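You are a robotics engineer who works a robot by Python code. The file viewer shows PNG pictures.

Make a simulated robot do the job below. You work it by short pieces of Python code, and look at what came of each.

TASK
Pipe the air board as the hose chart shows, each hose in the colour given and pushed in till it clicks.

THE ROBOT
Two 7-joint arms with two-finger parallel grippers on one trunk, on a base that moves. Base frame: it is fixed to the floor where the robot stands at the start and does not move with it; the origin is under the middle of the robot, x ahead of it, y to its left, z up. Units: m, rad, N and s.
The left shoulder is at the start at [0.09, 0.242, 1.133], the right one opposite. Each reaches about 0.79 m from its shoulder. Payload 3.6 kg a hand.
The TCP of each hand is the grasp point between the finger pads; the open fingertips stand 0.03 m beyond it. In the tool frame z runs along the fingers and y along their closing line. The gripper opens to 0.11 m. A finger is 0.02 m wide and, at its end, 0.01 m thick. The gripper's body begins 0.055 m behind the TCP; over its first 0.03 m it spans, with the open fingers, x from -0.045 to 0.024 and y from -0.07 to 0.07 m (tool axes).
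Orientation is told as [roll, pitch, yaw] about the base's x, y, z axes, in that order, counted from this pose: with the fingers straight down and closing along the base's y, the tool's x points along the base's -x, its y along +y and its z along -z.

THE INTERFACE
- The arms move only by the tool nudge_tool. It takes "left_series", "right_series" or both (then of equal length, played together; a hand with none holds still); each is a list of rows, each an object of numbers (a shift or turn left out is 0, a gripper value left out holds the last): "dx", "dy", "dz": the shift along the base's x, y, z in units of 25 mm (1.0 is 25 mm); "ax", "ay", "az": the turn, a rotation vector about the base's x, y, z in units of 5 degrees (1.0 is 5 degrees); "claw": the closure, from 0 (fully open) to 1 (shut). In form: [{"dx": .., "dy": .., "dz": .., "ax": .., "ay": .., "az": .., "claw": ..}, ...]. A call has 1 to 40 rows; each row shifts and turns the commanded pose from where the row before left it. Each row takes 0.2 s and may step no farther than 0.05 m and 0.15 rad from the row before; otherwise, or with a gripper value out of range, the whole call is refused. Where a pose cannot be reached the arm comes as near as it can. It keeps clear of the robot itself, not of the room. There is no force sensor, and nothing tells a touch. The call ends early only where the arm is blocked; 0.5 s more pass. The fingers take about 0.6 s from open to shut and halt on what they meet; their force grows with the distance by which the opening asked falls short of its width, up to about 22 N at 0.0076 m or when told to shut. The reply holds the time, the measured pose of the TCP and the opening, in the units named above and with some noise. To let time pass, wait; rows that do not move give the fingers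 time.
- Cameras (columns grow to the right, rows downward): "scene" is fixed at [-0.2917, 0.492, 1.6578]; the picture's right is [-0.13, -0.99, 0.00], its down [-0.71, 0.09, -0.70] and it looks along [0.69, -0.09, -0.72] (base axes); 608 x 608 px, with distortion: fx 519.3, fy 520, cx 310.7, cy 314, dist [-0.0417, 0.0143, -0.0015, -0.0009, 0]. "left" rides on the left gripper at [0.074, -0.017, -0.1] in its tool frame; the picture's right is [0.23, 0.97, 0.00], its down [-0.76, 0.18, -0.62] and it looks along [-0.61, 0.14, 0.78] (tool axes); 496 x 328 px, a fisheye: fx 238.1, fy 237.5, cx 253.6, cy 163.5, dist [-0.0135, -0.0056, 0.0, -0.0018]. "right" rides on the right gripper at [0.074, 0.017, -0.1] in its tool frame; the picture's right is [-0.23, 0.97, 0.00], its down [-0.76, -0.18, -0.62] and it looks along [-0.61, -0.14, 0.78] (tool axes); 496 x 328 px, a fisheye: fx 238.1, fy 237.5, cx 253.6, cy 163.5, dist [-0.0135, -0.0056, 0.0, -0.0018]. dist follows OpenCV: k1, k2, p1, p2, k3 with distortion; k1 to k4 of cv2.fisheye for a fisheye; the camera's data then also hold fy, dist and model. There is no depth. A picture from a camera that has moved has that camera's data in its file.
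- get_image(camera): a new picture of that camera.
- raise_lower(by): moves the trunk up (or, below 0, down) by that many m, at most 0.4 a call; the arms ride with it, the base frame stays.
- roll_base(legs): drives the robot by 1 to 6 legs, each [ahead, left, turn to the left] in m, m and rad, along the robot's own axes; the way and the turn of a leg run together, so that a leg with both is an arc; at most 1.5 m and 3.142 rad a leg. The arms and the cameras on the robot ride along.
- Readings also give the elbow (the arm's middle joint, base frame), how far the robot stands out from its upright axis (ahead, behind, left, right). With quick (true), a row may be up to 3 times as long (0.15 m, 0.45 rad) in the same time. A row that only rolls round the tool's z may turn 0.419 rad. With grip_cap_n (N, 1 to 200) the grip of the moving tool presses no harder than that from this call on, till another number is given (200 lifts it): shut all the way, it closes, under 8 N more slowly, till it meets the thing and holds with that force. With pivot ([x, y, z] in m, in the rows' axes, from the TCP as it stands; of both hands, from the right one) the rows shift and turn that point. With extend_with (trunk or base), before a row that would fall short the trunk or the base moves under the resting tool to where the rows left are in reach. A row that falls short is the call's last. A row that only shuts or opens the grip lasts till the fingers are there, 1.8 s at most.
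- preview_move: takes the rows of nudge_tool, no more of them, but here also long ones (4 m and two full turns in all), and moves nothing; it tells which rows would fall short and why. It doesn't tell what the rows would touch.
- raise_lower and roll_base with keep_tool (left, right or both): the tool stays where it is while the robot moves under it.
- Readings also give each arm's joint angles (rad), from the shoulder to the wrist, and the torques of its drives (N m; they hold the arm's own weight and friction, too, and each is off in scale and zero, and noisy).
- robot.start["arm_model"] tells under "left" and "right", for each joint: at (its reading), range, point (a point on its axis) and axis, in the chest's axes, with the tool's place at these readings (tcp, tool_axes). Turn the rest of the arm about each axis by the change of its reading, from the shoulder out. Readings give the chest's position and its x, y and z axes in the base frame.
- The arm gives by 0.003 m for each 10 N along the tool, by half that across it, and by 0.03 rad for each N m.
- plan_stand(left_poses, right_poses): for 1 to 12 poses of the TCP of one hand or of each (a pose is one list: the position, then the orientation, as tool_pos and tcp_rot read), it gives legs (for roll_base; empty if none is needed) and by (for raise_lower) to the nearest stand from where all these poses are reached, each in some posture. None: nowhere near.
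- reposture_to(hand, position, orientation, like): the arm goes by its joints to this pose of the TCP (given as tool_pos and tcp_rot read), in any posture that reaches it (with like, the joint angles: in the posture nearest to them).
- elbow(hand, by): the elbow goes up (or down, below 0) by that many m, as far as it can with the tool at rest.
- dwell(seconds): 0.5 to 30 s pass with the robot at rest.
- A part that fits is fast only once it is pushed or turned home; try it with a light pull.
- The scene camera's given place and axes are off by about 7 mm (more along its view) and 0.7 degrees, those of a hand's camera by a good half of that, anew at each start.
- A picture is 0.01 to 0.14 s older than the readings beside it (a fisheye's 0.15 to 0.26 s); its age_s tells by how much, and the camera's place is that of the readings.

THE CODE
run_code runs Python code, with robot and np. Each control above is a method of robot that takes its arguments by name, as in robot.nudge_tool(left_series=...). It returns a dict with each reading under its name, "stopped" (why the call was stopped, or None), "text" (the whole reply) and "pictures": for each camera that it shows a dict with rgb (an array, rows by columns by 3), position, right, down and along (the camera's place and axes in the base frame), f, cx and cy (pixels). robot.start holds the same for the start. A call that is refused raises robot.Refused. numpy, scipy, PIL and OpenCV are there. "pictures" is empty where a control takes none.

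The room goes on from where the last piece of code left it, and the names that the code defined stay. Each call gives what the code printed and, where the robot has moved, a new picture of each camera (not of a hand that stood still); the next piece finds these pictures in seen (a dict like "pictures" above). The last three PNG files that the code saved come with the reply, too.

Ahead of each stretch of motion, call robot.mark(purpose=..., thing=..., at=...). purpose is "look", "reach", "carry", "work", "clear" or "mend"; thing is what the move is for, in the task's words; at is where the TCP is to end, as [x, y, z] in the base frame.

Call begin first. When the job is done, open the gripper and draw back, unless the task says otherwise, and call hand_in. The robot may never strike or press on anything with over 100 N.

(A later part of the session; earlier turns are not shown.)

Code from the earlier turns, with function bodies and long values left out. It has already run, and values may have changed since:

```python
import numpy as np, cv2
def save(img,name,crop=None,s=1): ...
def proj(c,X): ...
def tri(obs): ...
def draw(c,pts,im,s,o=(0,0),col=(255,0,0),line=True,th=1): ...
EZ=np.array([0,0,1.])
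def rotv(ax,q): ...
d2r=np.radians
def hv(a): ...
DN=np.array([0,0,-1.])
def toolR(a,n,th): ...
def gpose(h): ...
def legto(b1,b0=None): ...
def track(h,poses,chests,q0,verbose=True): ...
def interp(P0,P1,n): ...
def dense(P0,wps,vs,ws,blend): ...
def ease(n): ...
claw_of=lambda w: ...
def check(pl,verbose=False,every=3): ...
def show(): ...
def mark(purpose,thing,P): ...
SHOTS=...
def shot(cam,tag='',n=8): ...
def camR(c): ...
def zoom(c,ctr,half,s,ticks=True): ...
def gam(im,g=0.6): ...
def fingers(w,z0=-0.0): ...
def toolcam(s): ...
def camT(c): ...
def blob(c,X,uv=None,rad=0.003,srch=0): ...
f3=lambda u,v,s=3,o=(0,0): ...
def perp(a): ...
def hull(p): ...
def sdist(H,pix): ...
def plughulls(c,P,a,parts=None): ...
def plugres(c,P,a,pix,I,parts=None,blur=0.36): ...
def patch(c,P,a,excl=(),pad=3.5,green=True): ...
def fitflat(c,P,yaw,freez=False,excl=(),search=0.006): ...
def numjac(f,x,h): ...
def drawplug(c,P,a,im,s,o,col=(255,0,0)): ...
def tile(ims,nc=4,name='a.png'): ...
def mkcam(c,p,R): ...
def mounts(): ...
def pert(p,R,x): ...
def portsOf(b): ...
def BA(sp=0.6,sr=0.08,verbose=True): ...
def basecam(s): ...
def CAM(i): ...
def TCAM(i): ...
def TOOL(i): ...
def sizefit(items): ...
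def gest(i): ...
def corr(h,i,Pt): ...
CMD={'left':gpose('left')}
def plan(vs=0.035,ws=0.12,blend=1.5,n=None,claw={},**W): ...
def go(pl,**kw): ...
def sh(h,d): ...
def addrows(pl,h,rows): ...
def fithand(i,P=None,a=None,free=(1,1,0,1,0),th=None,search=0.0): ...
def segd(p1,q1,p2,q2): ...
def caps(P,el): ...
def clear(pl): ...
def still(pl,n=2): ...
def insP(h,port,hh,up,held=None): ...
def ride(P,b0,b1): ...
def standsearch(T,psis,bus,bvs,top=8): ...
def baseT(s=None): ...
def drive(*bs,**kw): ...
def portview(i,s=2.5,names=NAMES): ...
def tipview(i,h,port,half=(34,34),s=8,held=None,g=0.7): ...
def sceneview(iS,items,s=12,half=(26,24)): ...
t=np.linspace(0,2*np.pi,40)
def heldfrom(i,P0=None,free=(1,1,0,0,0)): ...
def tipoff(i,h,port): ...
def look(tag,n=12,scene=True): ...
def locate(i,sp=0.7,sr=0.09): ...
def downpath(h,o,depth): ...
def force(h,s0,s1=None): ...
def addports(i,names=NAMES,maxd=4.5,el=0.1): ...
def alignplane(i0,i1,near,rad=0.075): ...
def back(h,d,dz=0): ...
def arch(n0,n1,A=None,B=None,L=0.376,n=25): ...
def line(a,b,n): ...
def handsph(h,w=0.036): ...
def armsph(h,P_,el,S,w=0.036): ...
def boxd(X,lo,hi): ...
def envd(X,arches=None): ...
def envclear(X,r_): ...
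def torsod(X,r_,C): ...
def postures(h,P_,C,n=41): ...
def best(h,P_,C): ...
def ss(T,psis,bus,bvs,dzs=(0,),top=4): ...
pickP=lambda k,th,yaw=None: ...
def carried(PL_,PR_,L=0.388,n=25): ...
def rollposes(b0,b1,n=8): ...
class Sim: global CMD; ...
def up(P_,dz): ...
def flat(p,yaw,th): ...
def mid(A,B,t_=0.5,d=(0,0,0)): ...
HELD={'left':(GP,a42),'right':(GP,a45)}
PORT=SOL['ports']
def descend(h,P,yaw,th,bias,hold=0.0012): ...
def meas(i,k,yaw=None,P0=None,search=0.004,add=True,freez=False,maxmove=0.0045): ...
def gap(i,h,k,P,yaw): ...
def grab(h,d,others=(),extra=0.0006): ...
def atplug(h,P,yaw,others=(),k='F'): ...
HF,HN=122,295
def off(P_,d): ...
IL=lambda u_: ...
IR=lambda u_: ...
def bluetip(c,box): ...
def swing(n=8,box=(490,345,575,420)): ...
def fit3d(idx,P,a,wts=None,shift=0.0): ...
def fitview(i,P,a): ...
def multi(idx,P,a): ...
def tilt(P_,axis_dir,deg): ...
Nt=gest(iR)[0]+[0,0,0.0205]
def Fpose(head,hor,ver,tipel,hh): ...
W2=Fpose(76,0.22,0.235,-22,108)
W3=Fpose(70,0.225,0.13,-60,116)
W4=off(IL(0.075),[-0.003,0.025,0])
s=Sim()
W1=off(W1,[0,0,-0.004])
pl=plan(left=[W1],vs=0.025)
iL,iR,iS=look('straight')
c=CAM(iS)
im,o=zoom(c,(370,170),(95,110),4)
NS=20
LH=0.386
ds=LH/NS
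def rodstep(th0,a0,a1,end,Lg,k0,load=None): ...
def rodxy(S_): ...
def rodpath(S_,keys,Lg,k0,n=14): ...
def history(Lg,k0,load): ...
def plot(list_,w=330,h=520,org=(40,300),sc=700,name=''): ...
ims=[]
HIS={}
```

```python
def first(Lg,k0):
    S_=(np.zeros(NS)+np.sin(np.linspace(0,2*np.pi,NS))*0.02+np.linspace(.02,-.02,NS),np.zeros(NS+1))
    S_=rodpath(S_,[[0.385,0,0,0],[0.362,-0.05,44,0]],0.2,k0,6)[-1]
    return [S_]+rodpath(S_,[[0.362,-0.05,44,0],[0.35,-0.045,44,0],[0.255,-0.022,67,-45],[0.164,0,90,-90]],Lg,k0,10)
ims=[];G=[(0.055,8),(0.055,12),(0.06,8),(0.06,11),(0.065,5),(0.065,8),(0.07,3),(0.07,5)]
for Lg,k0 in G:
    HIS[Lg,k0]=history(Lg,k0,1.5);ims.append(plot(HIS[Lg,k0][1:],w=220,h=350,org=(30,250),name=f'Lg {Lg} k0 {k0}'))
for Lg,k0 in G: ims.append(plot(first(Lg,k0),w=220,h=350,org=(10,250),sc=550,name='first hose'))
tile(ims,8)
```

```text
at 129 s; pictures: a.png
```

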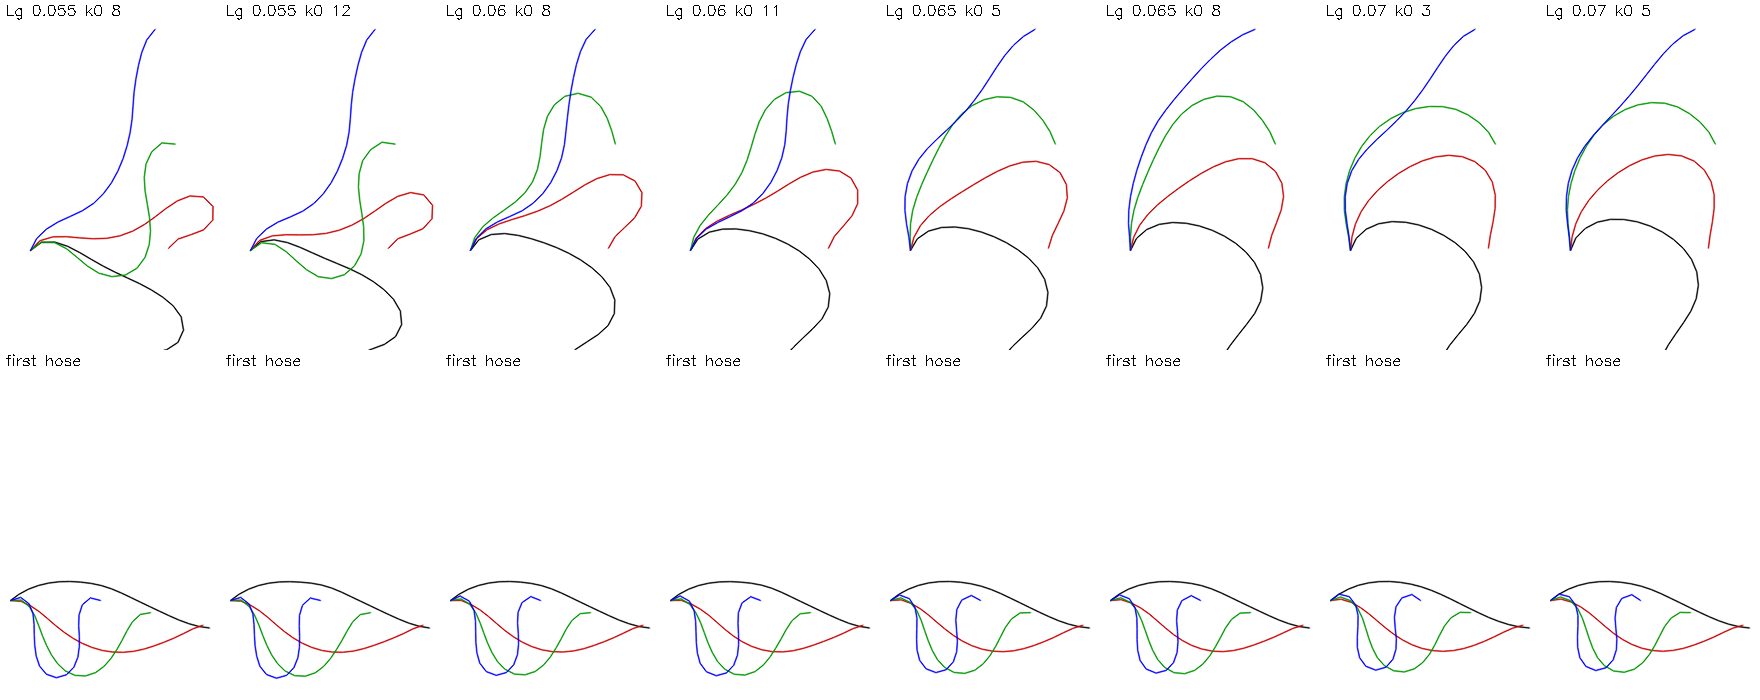

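```python
import inspect
import time
iL,iR,iS=look('r1 raised',n=6)
save(SHOTS[iS]['c']['rgb'],'a.png',s=2) if False else None
from PIL import Image
Image.fromarray(np.clip(SHOTS[iS]['c']['rgb'],0,255).astype(np.uint8)).resize((1216,1216),Image.BICUBIC).save('a.png')
im=np.hstack([np.clip(SHOTS[i]['c']['rgb'],0,255).astype(np.uint8) for i in (iL,iR)])
Image.fromarray(im).resize((im.shape[1]*3//2,im.shape[0]*3//2),Image.BICUBIC).save('b.png')
show();print(Nt,HF,HN)
```

```text
shot 74 left r1 raised
shot 75 right r1 raised
shot 76 scene r1 raised
left G [0.2114 0.1943 1.2319] z [ 0.436  0.8   -0.411] x [-0.176  0.524  0.833] w 0.0125 q [ 1.77  0.72 -0.88  1.98  1.56 -2.47 -0.74] el [-0.09  0.13  1.15]
right G [0.1763 0.0001 0.8905] z [-0.297  0.652 -0.697] x [ 0.292 -0.633 -0.717] w 0.0126 q [ 1.75  0.2  -1.84  1.88 -2.4   0.74 -2.57] el [ 0.44 -0.35  1.12]
base [-0.0477 -0.4132 42.3019] chest [ 0.004 -0.367  1.134] t 129.0
[ 0.1756 -0.001   0.9109] 122 295
at 129 s; pictures: a.png, b.png
```

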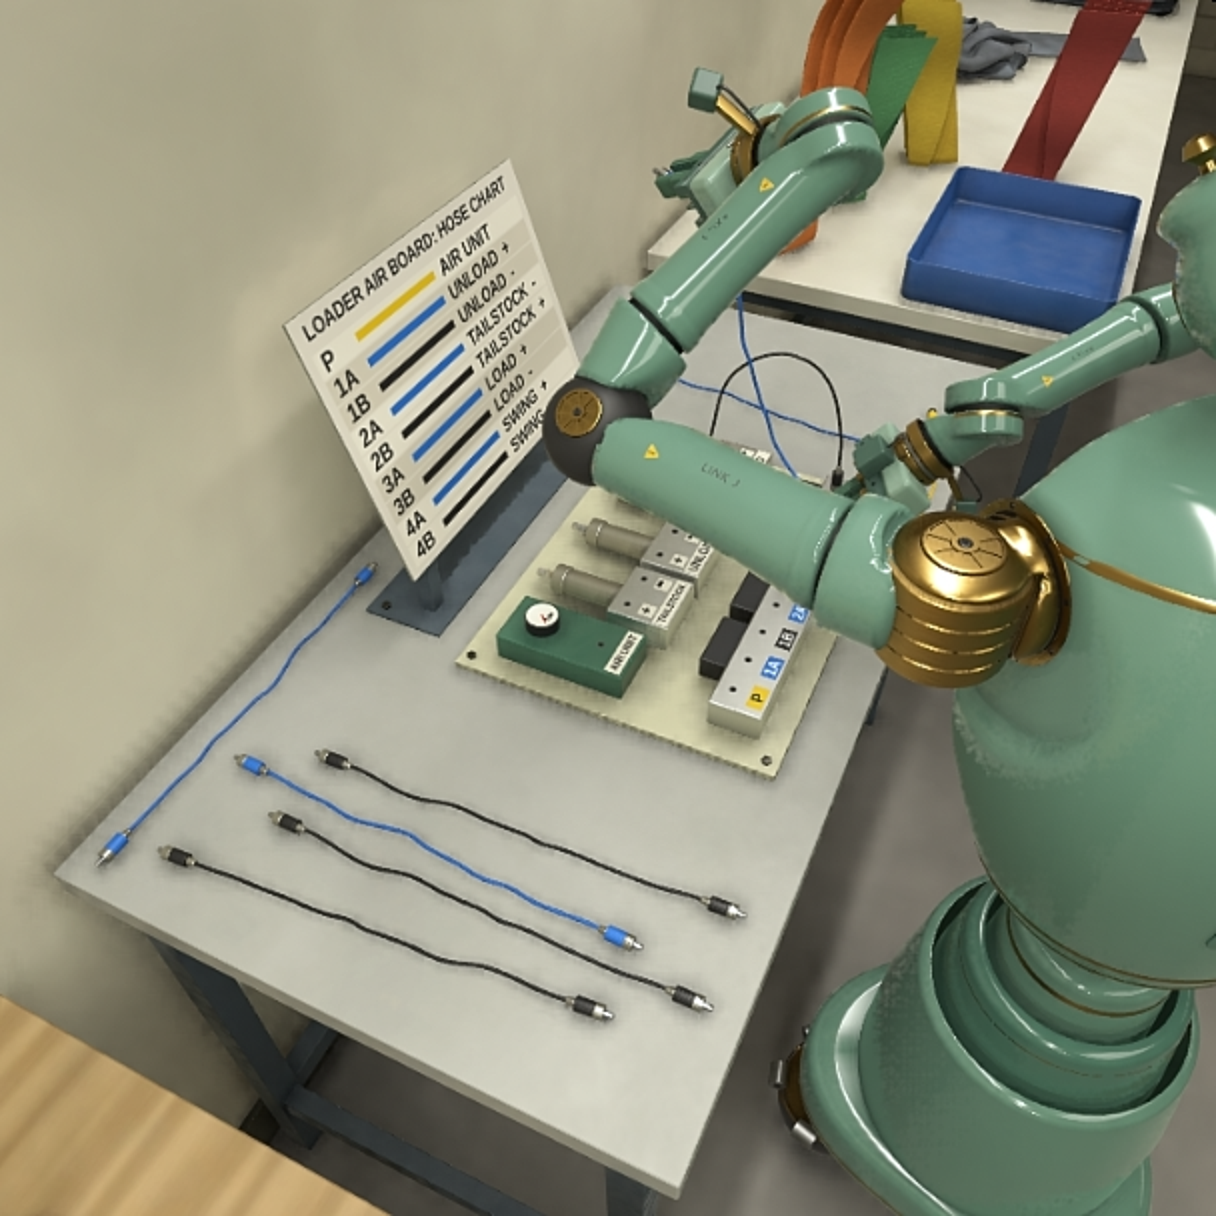

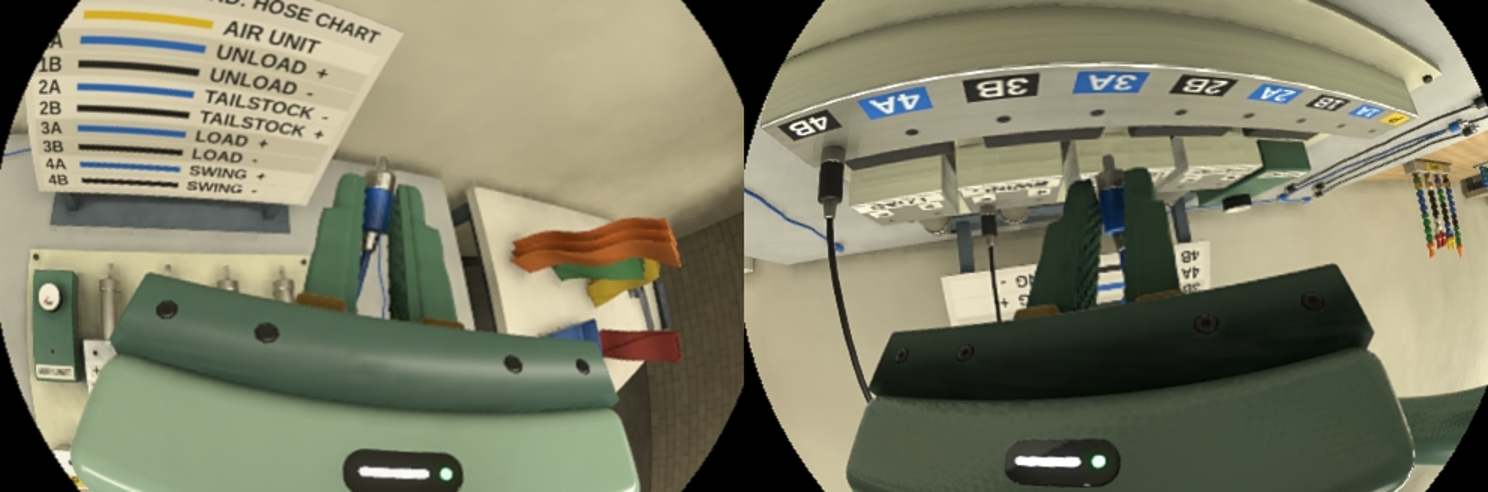

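```python
W1b=Fpose(79,.195,.30,-6,104);W2=Fpose(76,.22,.24,-28,108);W3=Fpose(70,.225,.14,-62,116);W4=off(IL(0.075),[-0.003,0.025,0])
for n_,W in dict(W1=CMD['left'],W1b=W1b,W2=W2,W3=W3,W4=W4,E=IL(0.015)).items():
    a_=W[1]@HELD['left'][1];tail=W[0]-a_*0.0205;print(n_,W[0].round(3),'tipel %.0f'%np.degrees(np.arcsin(a_[2])),'chord %.3f'%np.linalg.norm(tail-Nt))
s=Sim();s.arms(left=[W1b,W2,W3,W4,IL(0.015)],right=[IR(0.025),IR(0.012)])
pl=plan(left=[W1b,W2,W3,W4,IL(0.015)],right=[IR(0.025),IR(0.012)],vs=0.03,ws=0.11);check(pl)
```

```text
W1 [0.217 0.194 1.225] tipel 15 chord 0.358
W1b [0.217 0.21  1.209] tipel -6 chord 0.358
W2 [0.233 0.23  1.141] tipel -28 chord 0.326
W3 [0.256 0.219 1.033] tipel -62 chord 0.265
W4 [0.288 0.176 0.941] tipel -90 chord 0.215
E [0.291 0.151 0.881] tipel -90 chord 0.191
    left rows 20 bad [] mg 0.41 d 0.590 |J6| 2.07 q [ 1.37  0.41 -0.77  0.7   2.31 -2.07 -0.87] el [-0.01  0.09  1.03]
    right rows 20 bad [] mg 0.38 d 0.411 |J6| 0.74 q [ 1.71  0.19 -1.83  1.84 -2.39  0.74 -2.63] el [ 0.43 -0.35  1.1 ]
arms | lhand 5 arch4B@19, larm 59 arch4B@19, rhand 41 manif@19
left rows 21 bad [] min margin 0.41 max d 0.592 end q [ 1.36  0.4  -0.73  0.7   2.28 -2.09 -0.86] elbow [-0.01  0.09  1.03]
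right rows 21 bad [] min margin 0.38 max d 0.411 end q [ 1.71  0.19 -1.83  1.84 -2.39  0.74 -2.63] elbow [ 0.43 -0.35  1.1 ]
preview: every row is in reach
at 129 s; pictures: scene
```

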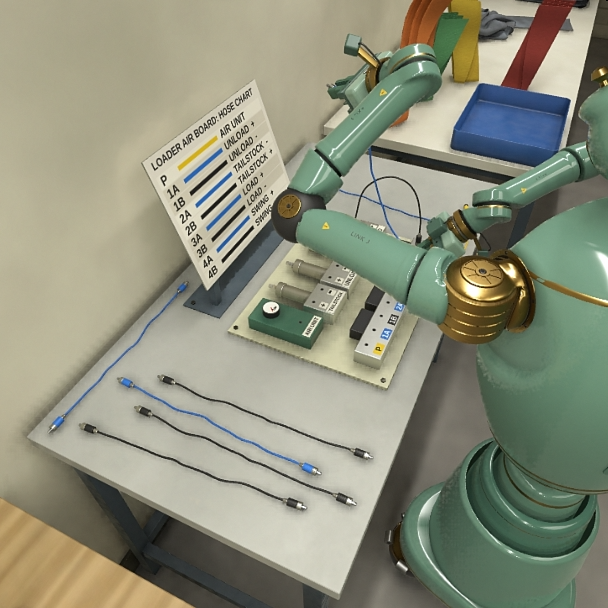

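```python
mark('carry','blue hose 3A to LOAD +',IL(0.015))
go(still(pl,3))
iL,iR,iS=look('r1 hover')
def U8(i): return np.clip(SHOTS[i]['c']['rgb'],0,255).astype(np.uint8)
def views(iL,iR,iS,box=(200,100,520,420),s=3):
    Image.fromarray(U8(iS)).crop(box).resize(((box[2]-box[0])*s,(box[3]-box[1])*s),Image.BICUBIC).save('a.png')
    im=np.hstack([U8(i) for i in (iL,iR)]);Image.fromarray(im).resize((im.shape[1]*3//2,im.shape[0]*3//2),Image.BICUBIC).save('b.png')
views(iL,iR,iS);show()
```

```text
left err mm [-5.3 -1.5  2.4] deg [ 0.8  -0.04  0.44] w 0.0125 tq [18.6, 2.11, 4.4, 4.17, 0.78, 0.34, 0.04]
right err mm [-1.3 -3.2  0.1] deg [ 0.57  0.04 -0.21] w 0.0126 tq [15.14, -0.6, 7.76, 1.12, -0.28, -0.53, 0.03]
shot 77 left r1 hover
shot 78 right r1 hover
shot 79 scene r1 hover
left G [0.2852 0.1493 0.8832] z [ 0.366 -0.565 -0.739] x [-0.392  0.627 -0.674] w 0.0125 q [ 1.33  0.44 -0.73  0.79  2.28 -2.07 -0.82] el [-0.02  0.1   1.03]
right G [0.1745 0.0002 0.8772] z [-0.299  0.652 -0.697] x [ 0.294 -0.631 -0.717] w 0.0126 q [ 1.72  0.19 -1.85  1.86 -2.44  0.73 -2.57] el [ 0.43 -0.35  1.11]
base [-0.0477 -0.4132 42.3019] chest [ 0.004 -0.366  1.134] t 134.2
at 134 s; pictures: scene, right, left, a.png, b.png
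```

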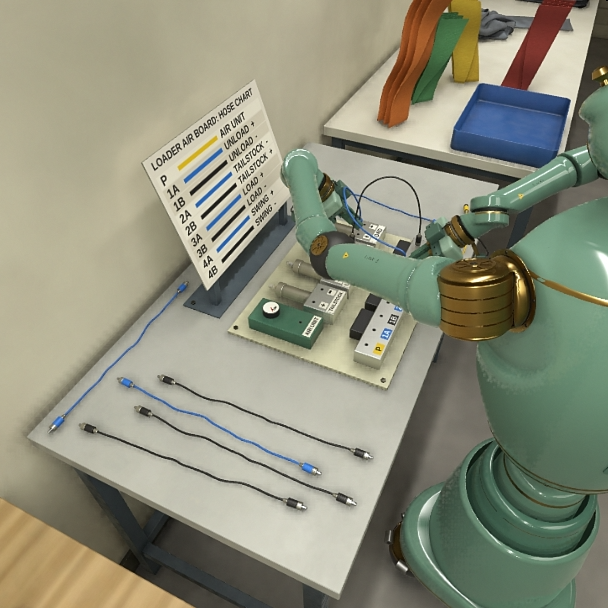

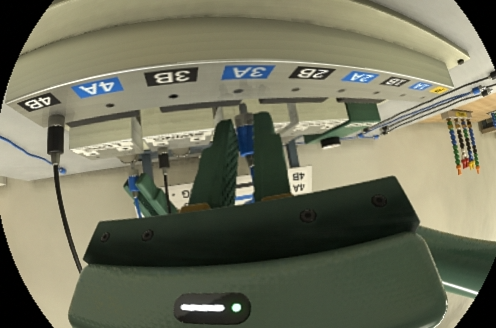

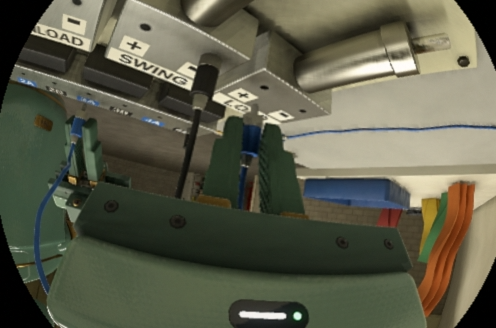

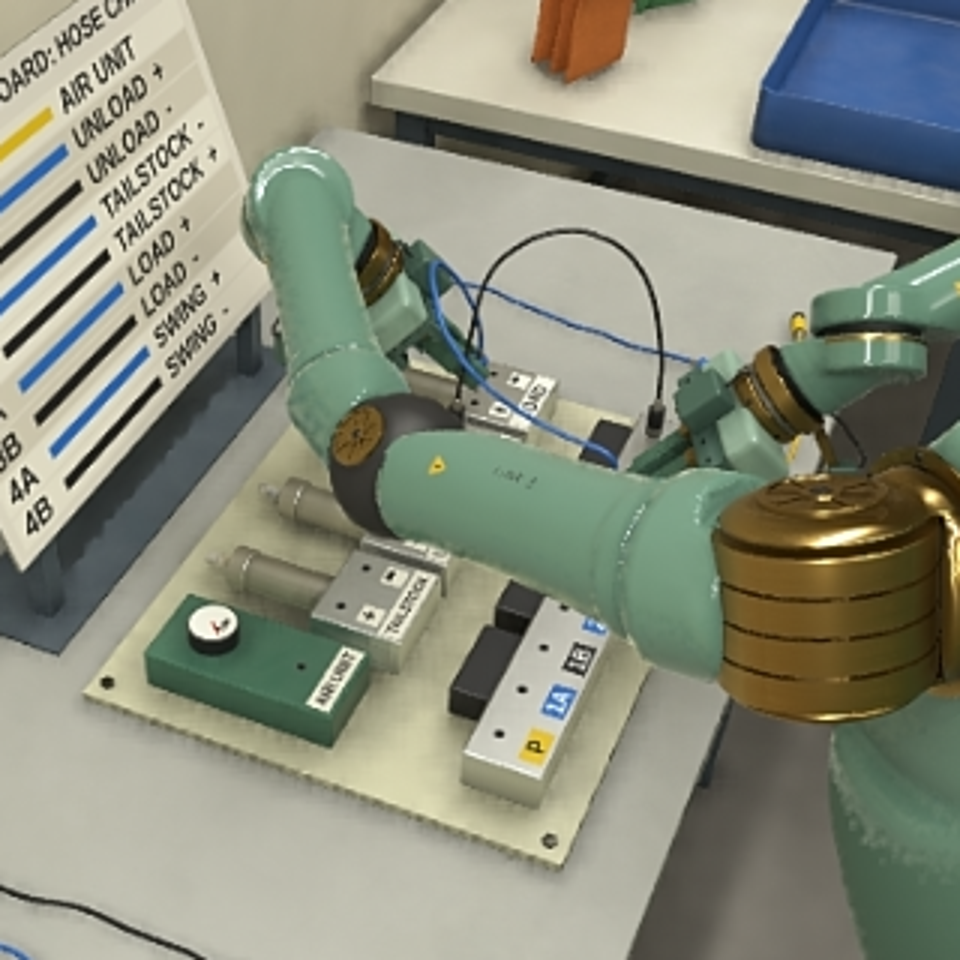

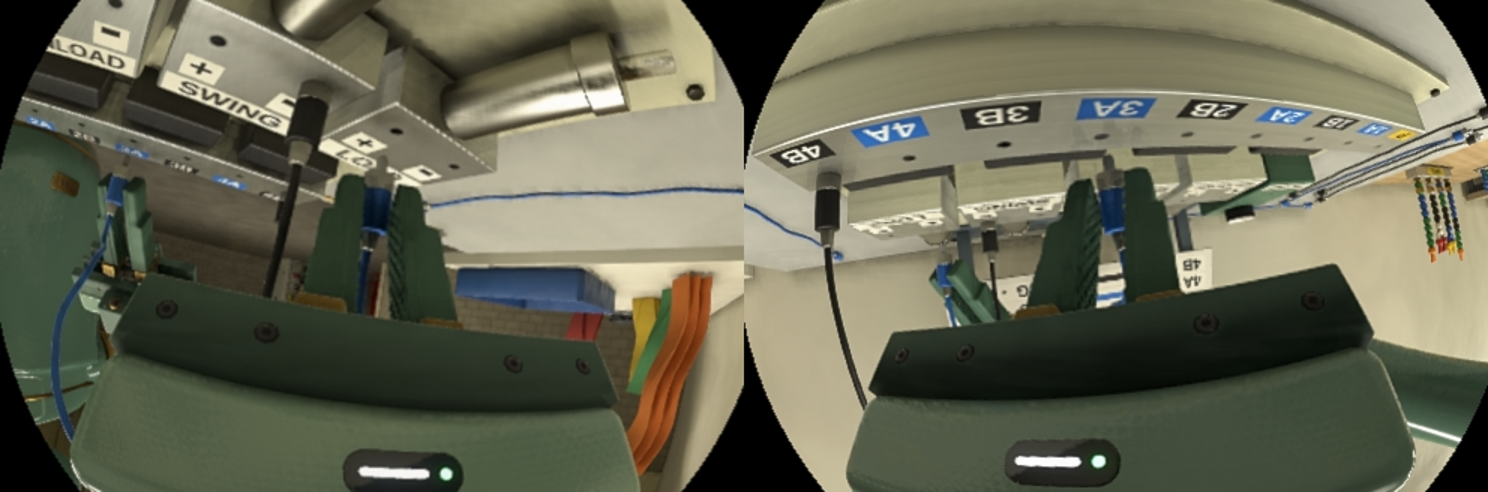

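```python
for i in (iL,iR): addports(i);locate(i)
PL_,aL_,imL=fithand(iL,*HELD['left'],free=(1,1,0,1,0));PR_,aR_,imR=fithand(iR,*HELD['right'],free=(1,1,0,1,0))
print(HELD)
tile(tipview(iL,'left','LOAD+')+tipview(iR,'right','3A'),4,'a.png')
ims=sceneview(iS,[(iL,'left','LOAD+')])
# other hand's view
for (i,ih,h,port) in((iR,iL,'left','LOAD+'),(iL,iR,'right','3A')):
    c=CAM(i);P,a=HELD[h];p,R=TOOL(ih);Pw=p+R@P;aw=R@a
    im,o=zoom(c,proj(c,Pw+aw*0.01)[0],(26,24),12);im=gam(im,0.7);ims.append(im.copy());drawplug(c,Pw,aw,im,12,o);draw(c,PORT[port]+0.0032*np.c_[np.cos(t),np.sin(t),0*t],im,12,o,(0,255,255));ims.append(im)
tile(ims,2,'b.png')
```

```text
shot 77 ports ['2A', '2B', '3A', '3B', '4A', 'SW+', 'LOAD+', 'LOAD-'] median off [-1.01  0.67]
  located 77 [ 1.13 -0.64 -0.07 -0.02 -0.02 -0.  ] rms px 0.15
shot 78 ports ['P', '1A', '1B', '2A', '2B', '3A', '3B', '4A'] median off [ 0.25 -0.04]
  located 78 [-0.09  0.05 -0.17 -0.   -0.04 -0.01] rms px 0.11
shot 77 in hand P [-0.24  0.56 28.15] theta 43.0 side -4.1 rms 21.1
shot 78 in hand P [-3.27 -0.34 28.58] theta 45.3 side 1.0 rms 15.5
{'left': (array([-0.0013, -0.0004,  0.027 ]), array([0.682 , 0.    , 0.7314])), 'right': (array([-0.0036,  0.0002,  0.0283]), array([0.7108, 0.    , 0.7034]))}
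left LOAD+ tip-port mm [-5.1  -0.41 17.31] axis lean deg [0.1 0.7]
right 3A tip-port mm [-0.77 -2.39 11.72] axis lean deg [0.  0.5]
at 134 s; pictures: b.png
```

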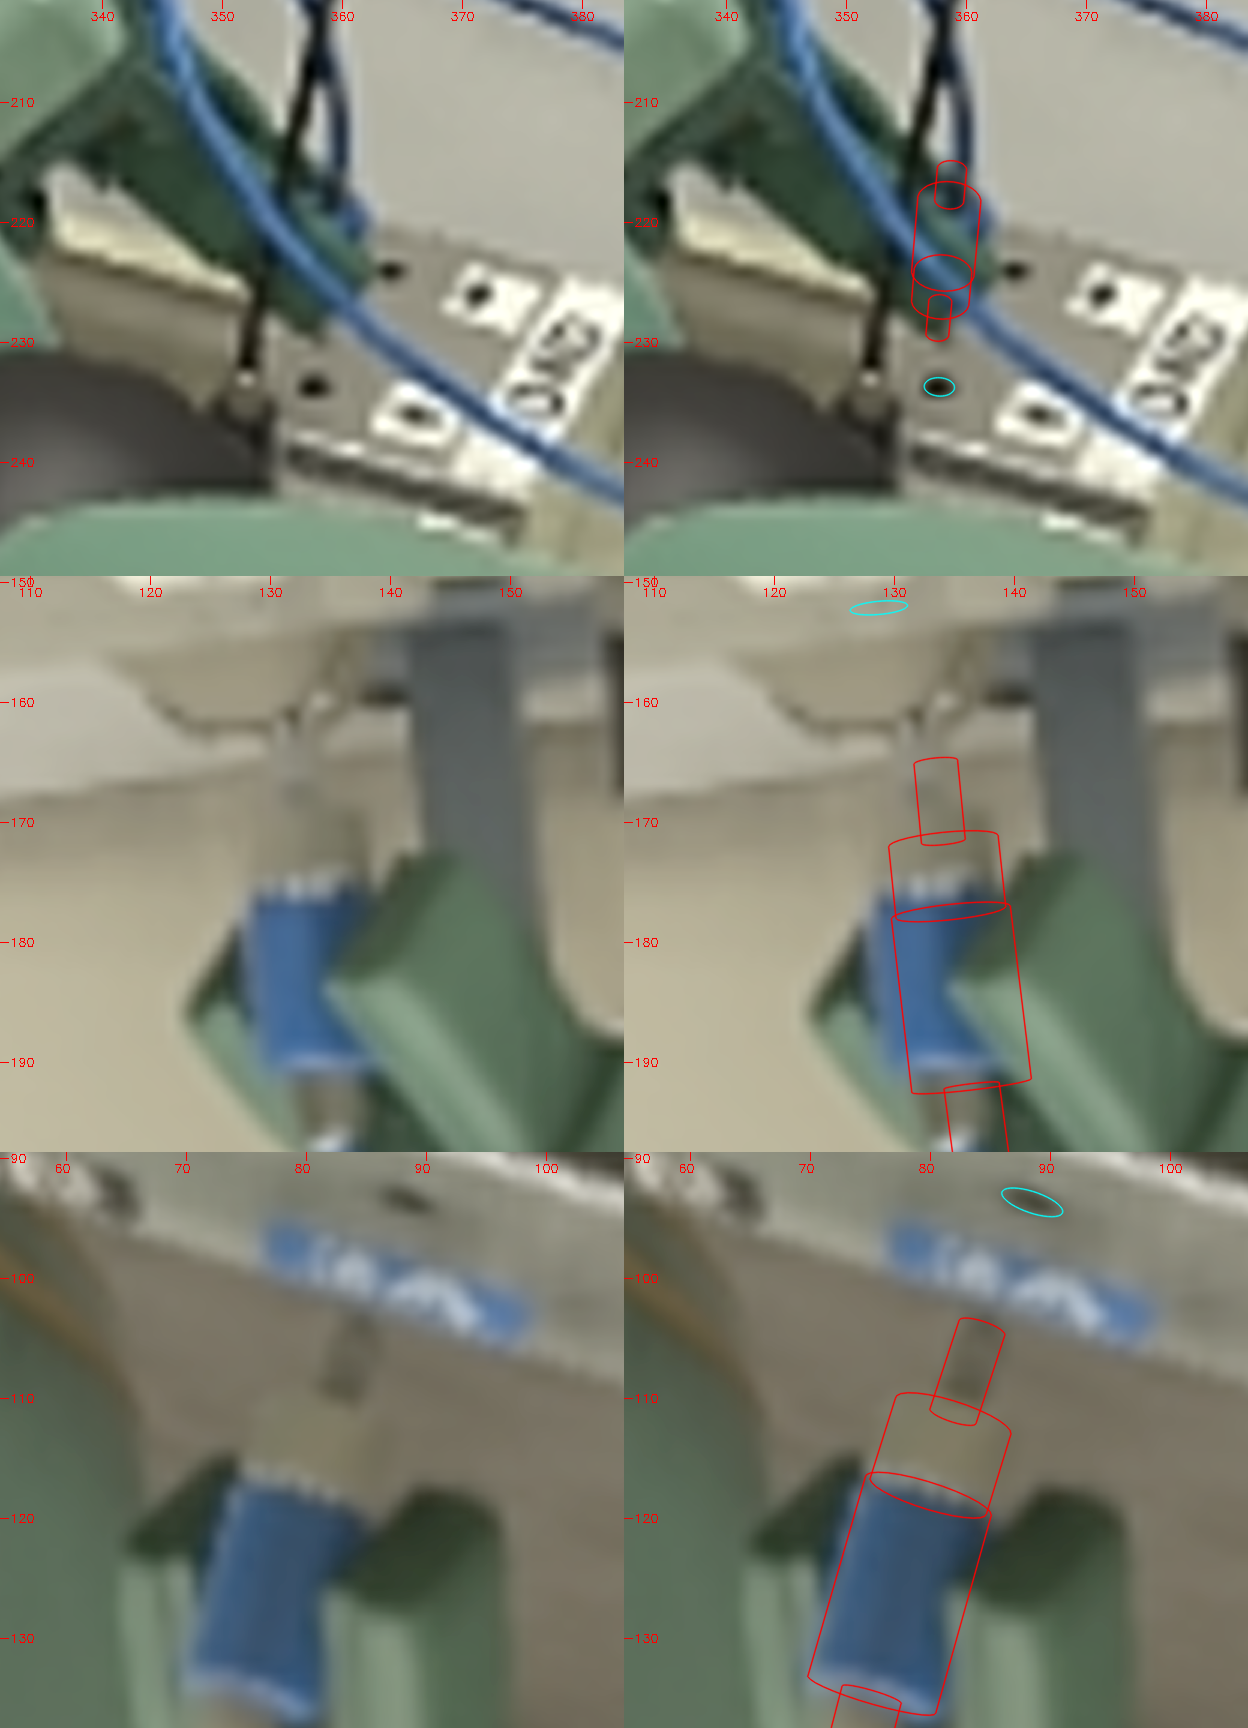

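```python
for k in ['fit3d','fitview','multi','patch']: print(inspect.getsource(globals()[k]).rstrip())
tile(tipview(iL,'left','LOAD+')+tipview(iL,'left','LOAD+',held=(PL_,aL_))[1:]+tipview(iR,'right','3A')+tipview(iR,'right','3A',held=(PR_,aR_))[1:],3,'a.png')
```

```text
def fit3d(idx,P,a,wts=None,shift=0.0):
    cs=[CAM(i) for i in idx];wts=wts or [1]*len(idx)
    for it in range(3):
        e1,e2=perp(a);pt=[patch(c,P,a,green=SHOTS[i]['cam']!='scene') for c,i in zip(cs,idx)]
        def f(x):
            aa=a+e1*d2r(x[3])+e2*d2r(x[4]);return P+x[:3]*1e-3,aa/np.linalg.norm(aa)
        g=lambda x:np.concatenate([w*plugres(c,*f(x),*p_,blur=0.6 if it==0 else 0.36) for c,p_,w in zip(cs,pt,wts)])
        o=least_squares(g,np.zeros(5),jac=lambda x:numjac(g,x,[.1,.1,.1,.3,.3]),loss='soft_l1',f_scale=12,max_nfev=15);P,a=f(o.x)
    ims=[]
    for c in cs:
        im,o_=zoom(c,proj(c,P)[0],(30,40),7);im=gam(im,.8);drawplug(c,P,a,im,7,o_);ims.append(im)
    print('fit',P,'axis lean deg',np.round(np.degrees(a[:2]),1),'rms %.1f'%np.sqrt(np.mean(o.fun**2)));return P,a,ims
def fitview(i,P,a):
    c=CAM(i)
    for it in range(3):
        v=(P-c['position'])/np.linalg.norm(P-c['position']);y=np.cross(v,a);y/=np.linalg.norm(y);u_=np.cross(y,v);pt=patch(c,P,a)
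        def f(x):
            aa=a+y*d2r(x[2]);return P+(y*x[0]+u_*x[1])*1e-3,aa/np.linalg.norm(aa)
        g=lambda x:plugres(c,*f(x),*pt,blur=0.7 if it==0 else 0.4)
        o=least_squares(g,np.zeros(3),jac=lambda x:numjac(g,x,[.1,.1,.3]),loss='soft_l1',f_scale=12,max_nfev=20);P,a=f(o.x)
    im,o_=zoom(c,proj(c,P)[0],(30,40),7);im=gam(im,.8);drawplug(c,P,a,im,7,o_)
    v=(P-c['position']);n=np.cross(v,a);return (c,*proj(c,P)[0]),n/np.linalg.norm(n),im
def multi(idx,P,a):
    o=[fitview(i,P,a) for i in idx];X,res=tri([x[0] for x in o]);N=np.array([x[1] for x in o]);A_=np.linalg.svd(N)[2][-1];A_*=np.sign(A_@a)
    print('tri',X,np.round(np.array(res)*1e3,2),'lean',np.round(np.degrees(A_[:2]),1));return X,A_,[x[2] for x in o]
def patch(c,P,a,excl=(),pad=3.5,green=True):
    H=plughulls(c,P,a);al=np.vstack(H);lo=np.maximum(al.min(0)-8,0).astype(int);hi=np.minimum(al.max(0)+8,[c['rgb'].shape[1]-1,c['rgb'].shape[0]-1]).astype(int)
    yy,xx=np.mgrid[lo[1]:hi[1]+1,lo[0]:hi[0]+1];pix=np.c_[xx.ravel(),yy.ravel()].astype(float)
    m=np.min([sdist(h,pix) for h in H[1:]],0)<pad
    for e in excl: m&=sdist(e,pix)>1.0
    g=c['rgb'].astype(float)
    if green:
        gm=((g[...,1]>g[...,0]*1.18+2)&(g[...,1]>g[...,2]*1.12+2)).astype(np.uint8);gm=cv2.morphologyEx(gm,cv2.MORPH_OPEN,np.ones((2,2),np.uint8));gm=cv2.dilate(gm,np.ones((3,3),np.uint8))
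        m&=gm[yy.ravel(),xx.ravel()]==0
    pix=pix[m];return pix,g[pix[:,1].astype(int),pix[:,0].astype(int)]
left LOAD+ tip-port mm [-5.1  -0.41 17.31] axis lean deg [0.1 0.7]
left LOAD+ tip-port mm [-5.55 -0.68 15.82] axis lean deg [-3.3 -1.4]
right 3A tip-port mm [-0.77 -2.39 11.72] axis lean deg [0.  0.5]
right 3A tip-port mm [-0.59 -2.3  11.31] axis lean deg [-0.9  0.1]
at 134 s; pictures: a.png
```

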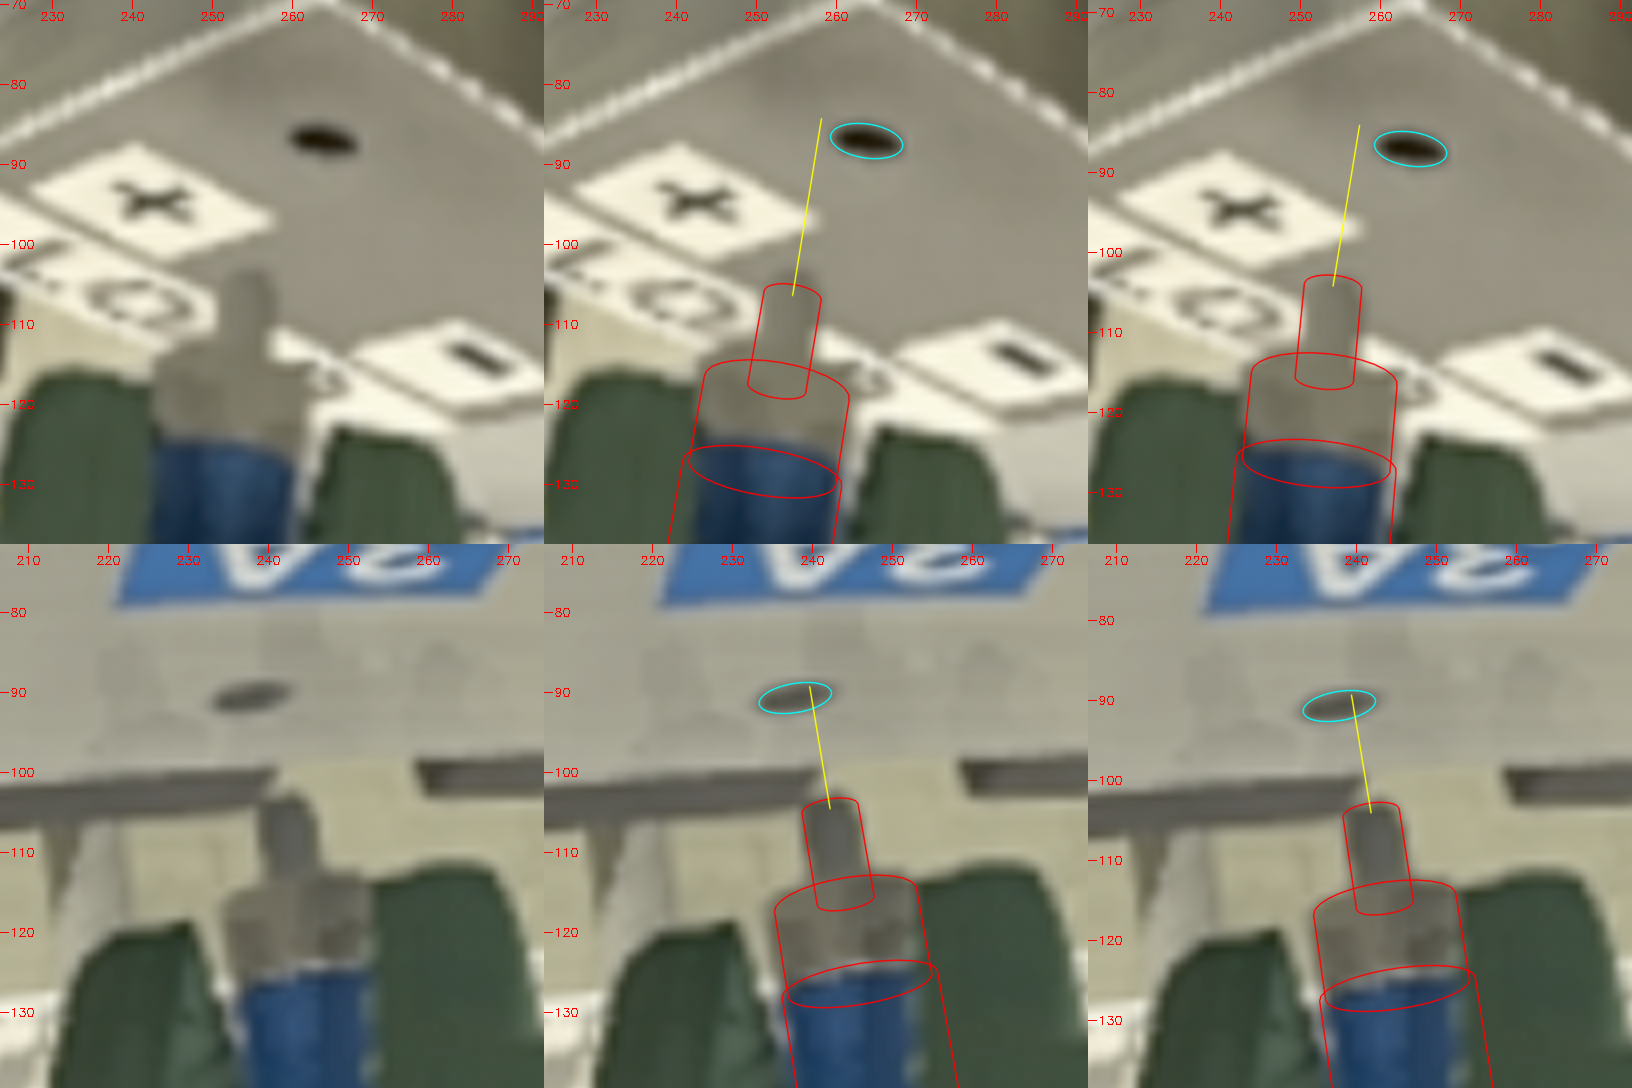

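```python
p,R=TOOL(iL);X,A_,ims=multi([iL,iR],p+R@PL_,R@aL_)
print('tool frame',np.round(R.T@(X-p)*1e3,2),'theta',np.degrees(np.arctan2((R.T@A_)[0],(R.T@A_)[2])),'side',np.degrees(np.arcsin((R.T@A_)[1])),'tip-port',np.round((X+A_*0.0212-PORT['LOAD+'])*1e3,1))
X2,A2,ims2=fit3d([iL,iR],X,A_)
print('tool frame',np.round(R.T@(X2-p)*1e3,2),'theta',np.degrees(np.arctan2((R.T@A2)[0],(R.T@A2)[2])),'side',np.degrees(np.arcsin((R.T@A2)[1])),'tip-port',np.round((X2+A2*0.0212-PORT['LOAD+'])*1e3,1))
p,R=TOOL(iR);X3,A3,ims3=fit3d([iR,iL],p+R@PR_,R@aR_)
print('tool frame',np.round(R.T@(X3-p)*1e3,2),'theta',np.degrees(np.arctan2((R.T@A3)[0],(R.T@A3)[2])),'side',np.degrees(np.arcsin((R.T@A3)[1])),'tip-port',np.round((X3+A3*0.0212-PORT['3A'])*1e3,1))
tile(ims+ims2+ims3,4,'a.png')
```

```text
tri [0.2851 0.1519 0.8817] [0.18 0.18] lean [-1.  -4.2]
tool frame [-0.85  0.74 28.82] theta 39.44829165595271 side -3.5467487673816738 tip-port [-4.1 -2.4 15.7]
fit [0.2846 0.1523 0.8817] axis lean deg [-2.6 -1.6] rms 20.1
tool frame [-0.41  0.53 28.49] theta 42.43240468680509 side -3.50467810402979 tip-port [-5.1 -1.1 15.7]
fit [0.1754 0.0003 0.8776] axis lean deg [ 2.2 -8.3] rms 14.7
tool frame [-3.03 -0.1  28.06] theta 54.26593530714054 side 1.7514833177962035 tip-port [ 0.5 -6.  11.7]
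at 134 s; pictures: a.png
```

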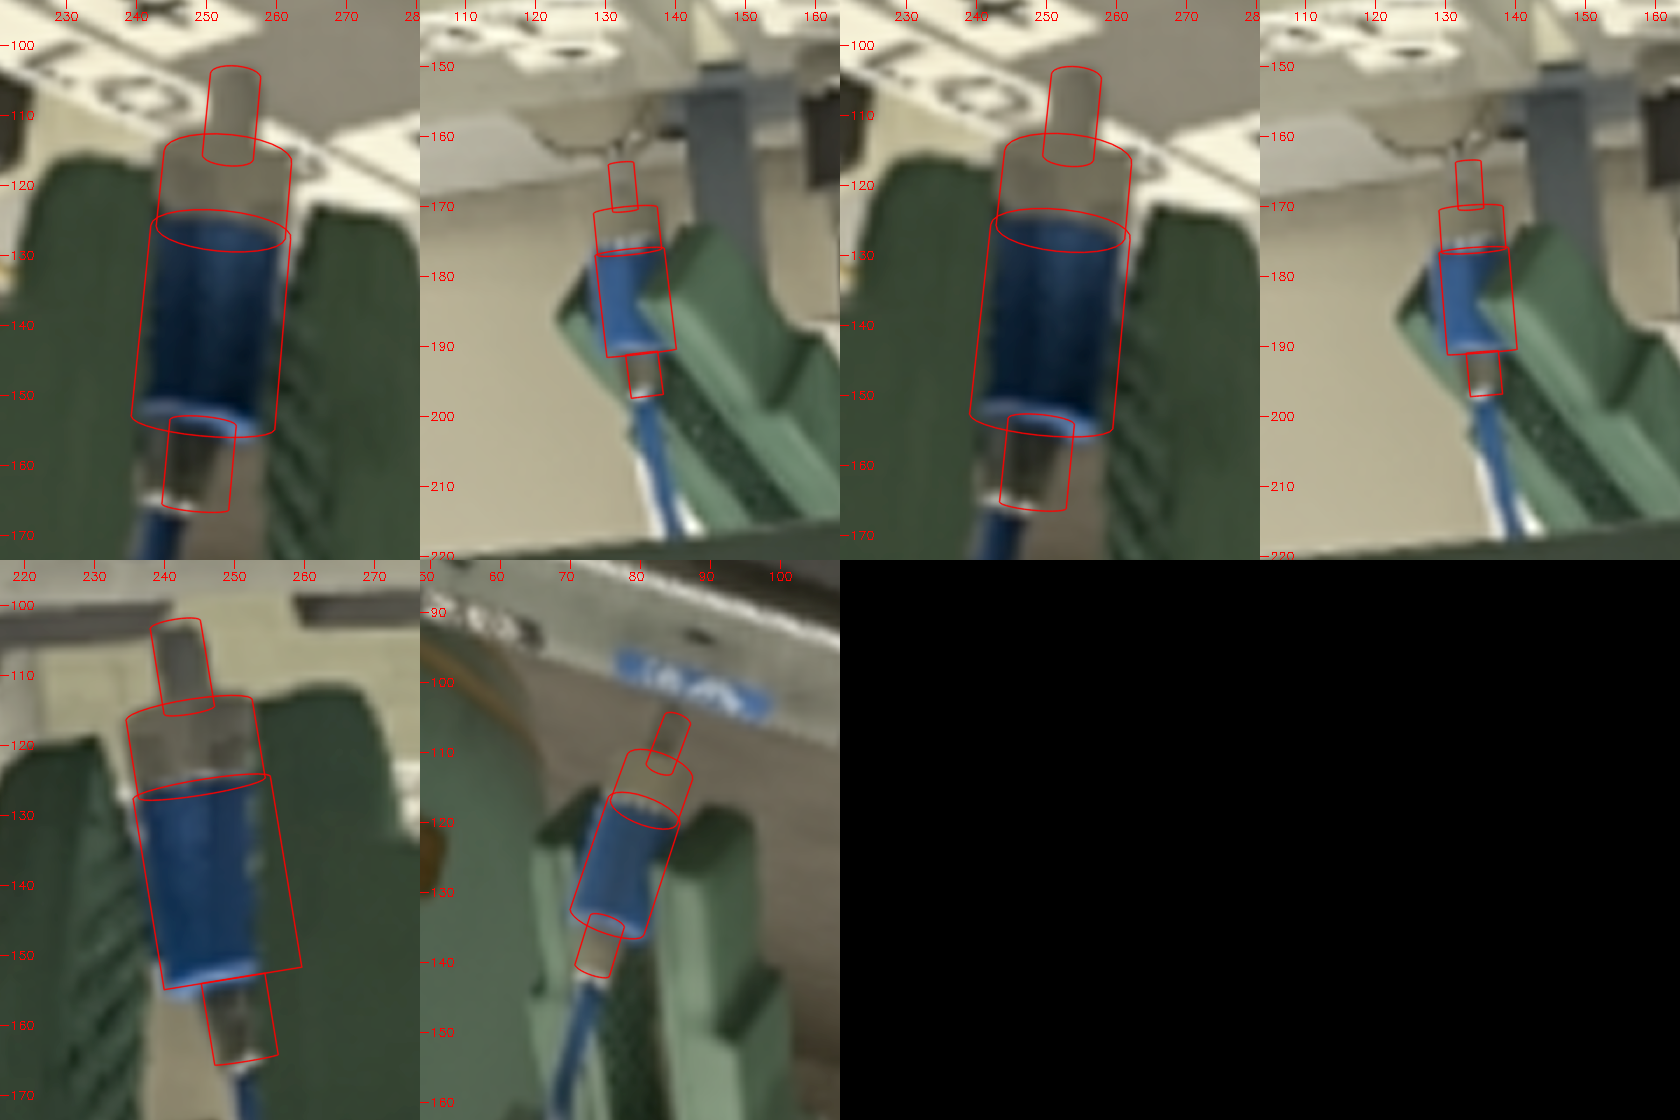

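```python
iL,iR,iS=look('r1 hover b',n=24)
for i in (iL,iR): addports(i);locate(i)
def stretch(im,lo=2,hi=98):
    a=im.astype(float);l,h_=np.percentile(a,lo),np.percentile(a,hi);return np.clip((a-l)/(h_-l)*255,0,255).astype(np.uint8)
im1,o1=zoom(CAM(iL),(250,135),(24,40),12);im2,o2=zoom(CAM(iR),(134,178),(16,27),18)
tile([gam(im1,0.7),im2],2,'a.png')
```

```text
shot 80 left r1 hover b
shot 81 right r1 hover b
shot 82 scene r1 hover b
shot 80 ports ['2A', '2B', '3A', '3B', '4A', 'SW+', 'LOAD+', 'LOAD-'] median off [-1.01  0.67]
  located 80 [ 1.13 -0.64 -0.07 -0.02 -0.02 -0.  ] rms px 0.15
shot 81 ports ['P', '1A', '1B', '2A', '2B', '3A', '3B', '4A'] median off [ 0.25 -0.04]
  located 81 [-0.1   0.05 -0.16 -0.   -0.04 -0.01] rms px 0.11
at 134 s; pictures: a.png
```

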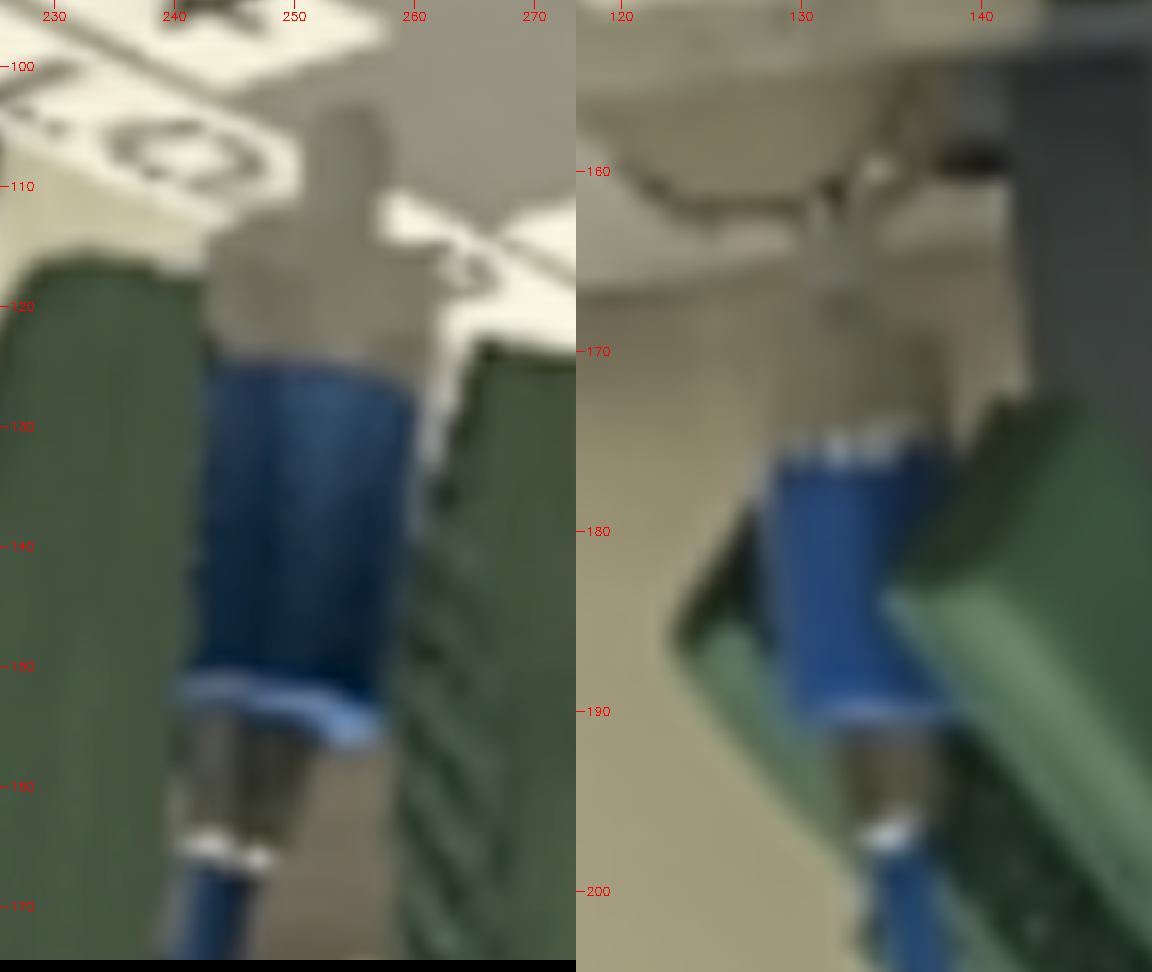

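```python
cL,cR=CAM(iL),CAM(iR)
Tp,r1_=tri([(cL,254.8,104.5),(cR,131.7,163.0)]);Tl,r2_=tri([(cL,244.4,165.3),(cR,135.4,197.3)])
print(Tp,Tl,r1_,r2_,np.linalg.norm(Tp-Tl));a_=(Tp-Tl)/np.linalg.norm(Tp-Tl);print('lean',np.degrees(a_[:2]),'tip-port',(Tp-PORT['LOAD+'])*1e3)
p,R=TOOL(iL);Pc=Tp-a_*0.0212;print(R.T@(Pc-p)*1e3,np.degrees(np.arctan2((R.T@a_)[0],(R.T@a_)[2])),np.degrees(np.arcsin((R.T@a_)[1])))
# sensitivity
Tp2,_=tri([(cL,254.8,104.5),(cR,132.7,163.0)]);print((Tp2-Tp)*1e3)
ims=[]
for c,hf,s_ in((cL,(30,40),8),(cR,(20,27),12),(CAM(iS),(20,27),12)):
    im,o=zoom(c,proj(c,Pc)[0],hf,s_);im=gam(im,0.7);drawplug(c,Pc,a_,im,s_,o);draw(c,PORT['LOAD+']+0.0032*np.c_[np.cos(t),np.sin(t),0*t],im,s_,o,(0,255,255));ims.append(im)
tile(ims,3,'a.png')
```

```text
[0.2853 0.1503 0.8596] [0.2854 0.1495 0.9022] [np.float64(8.70450821574396e-05), np.float64(8.704508215753872e-05)] [np.float64(0.0003635856728416029), np.float64(0.00036358567284172476)] 0.04263483385559751
lean [-0.0611  1.0052] tip-port [-3.4779 -2.4639 14.7618]
[-1.581  -0.1592 30.7376] 43.30890607732961 0.0274996073478179
[-0.9382  0.927   0.2708]
at 134 s; pictures: a.png
```

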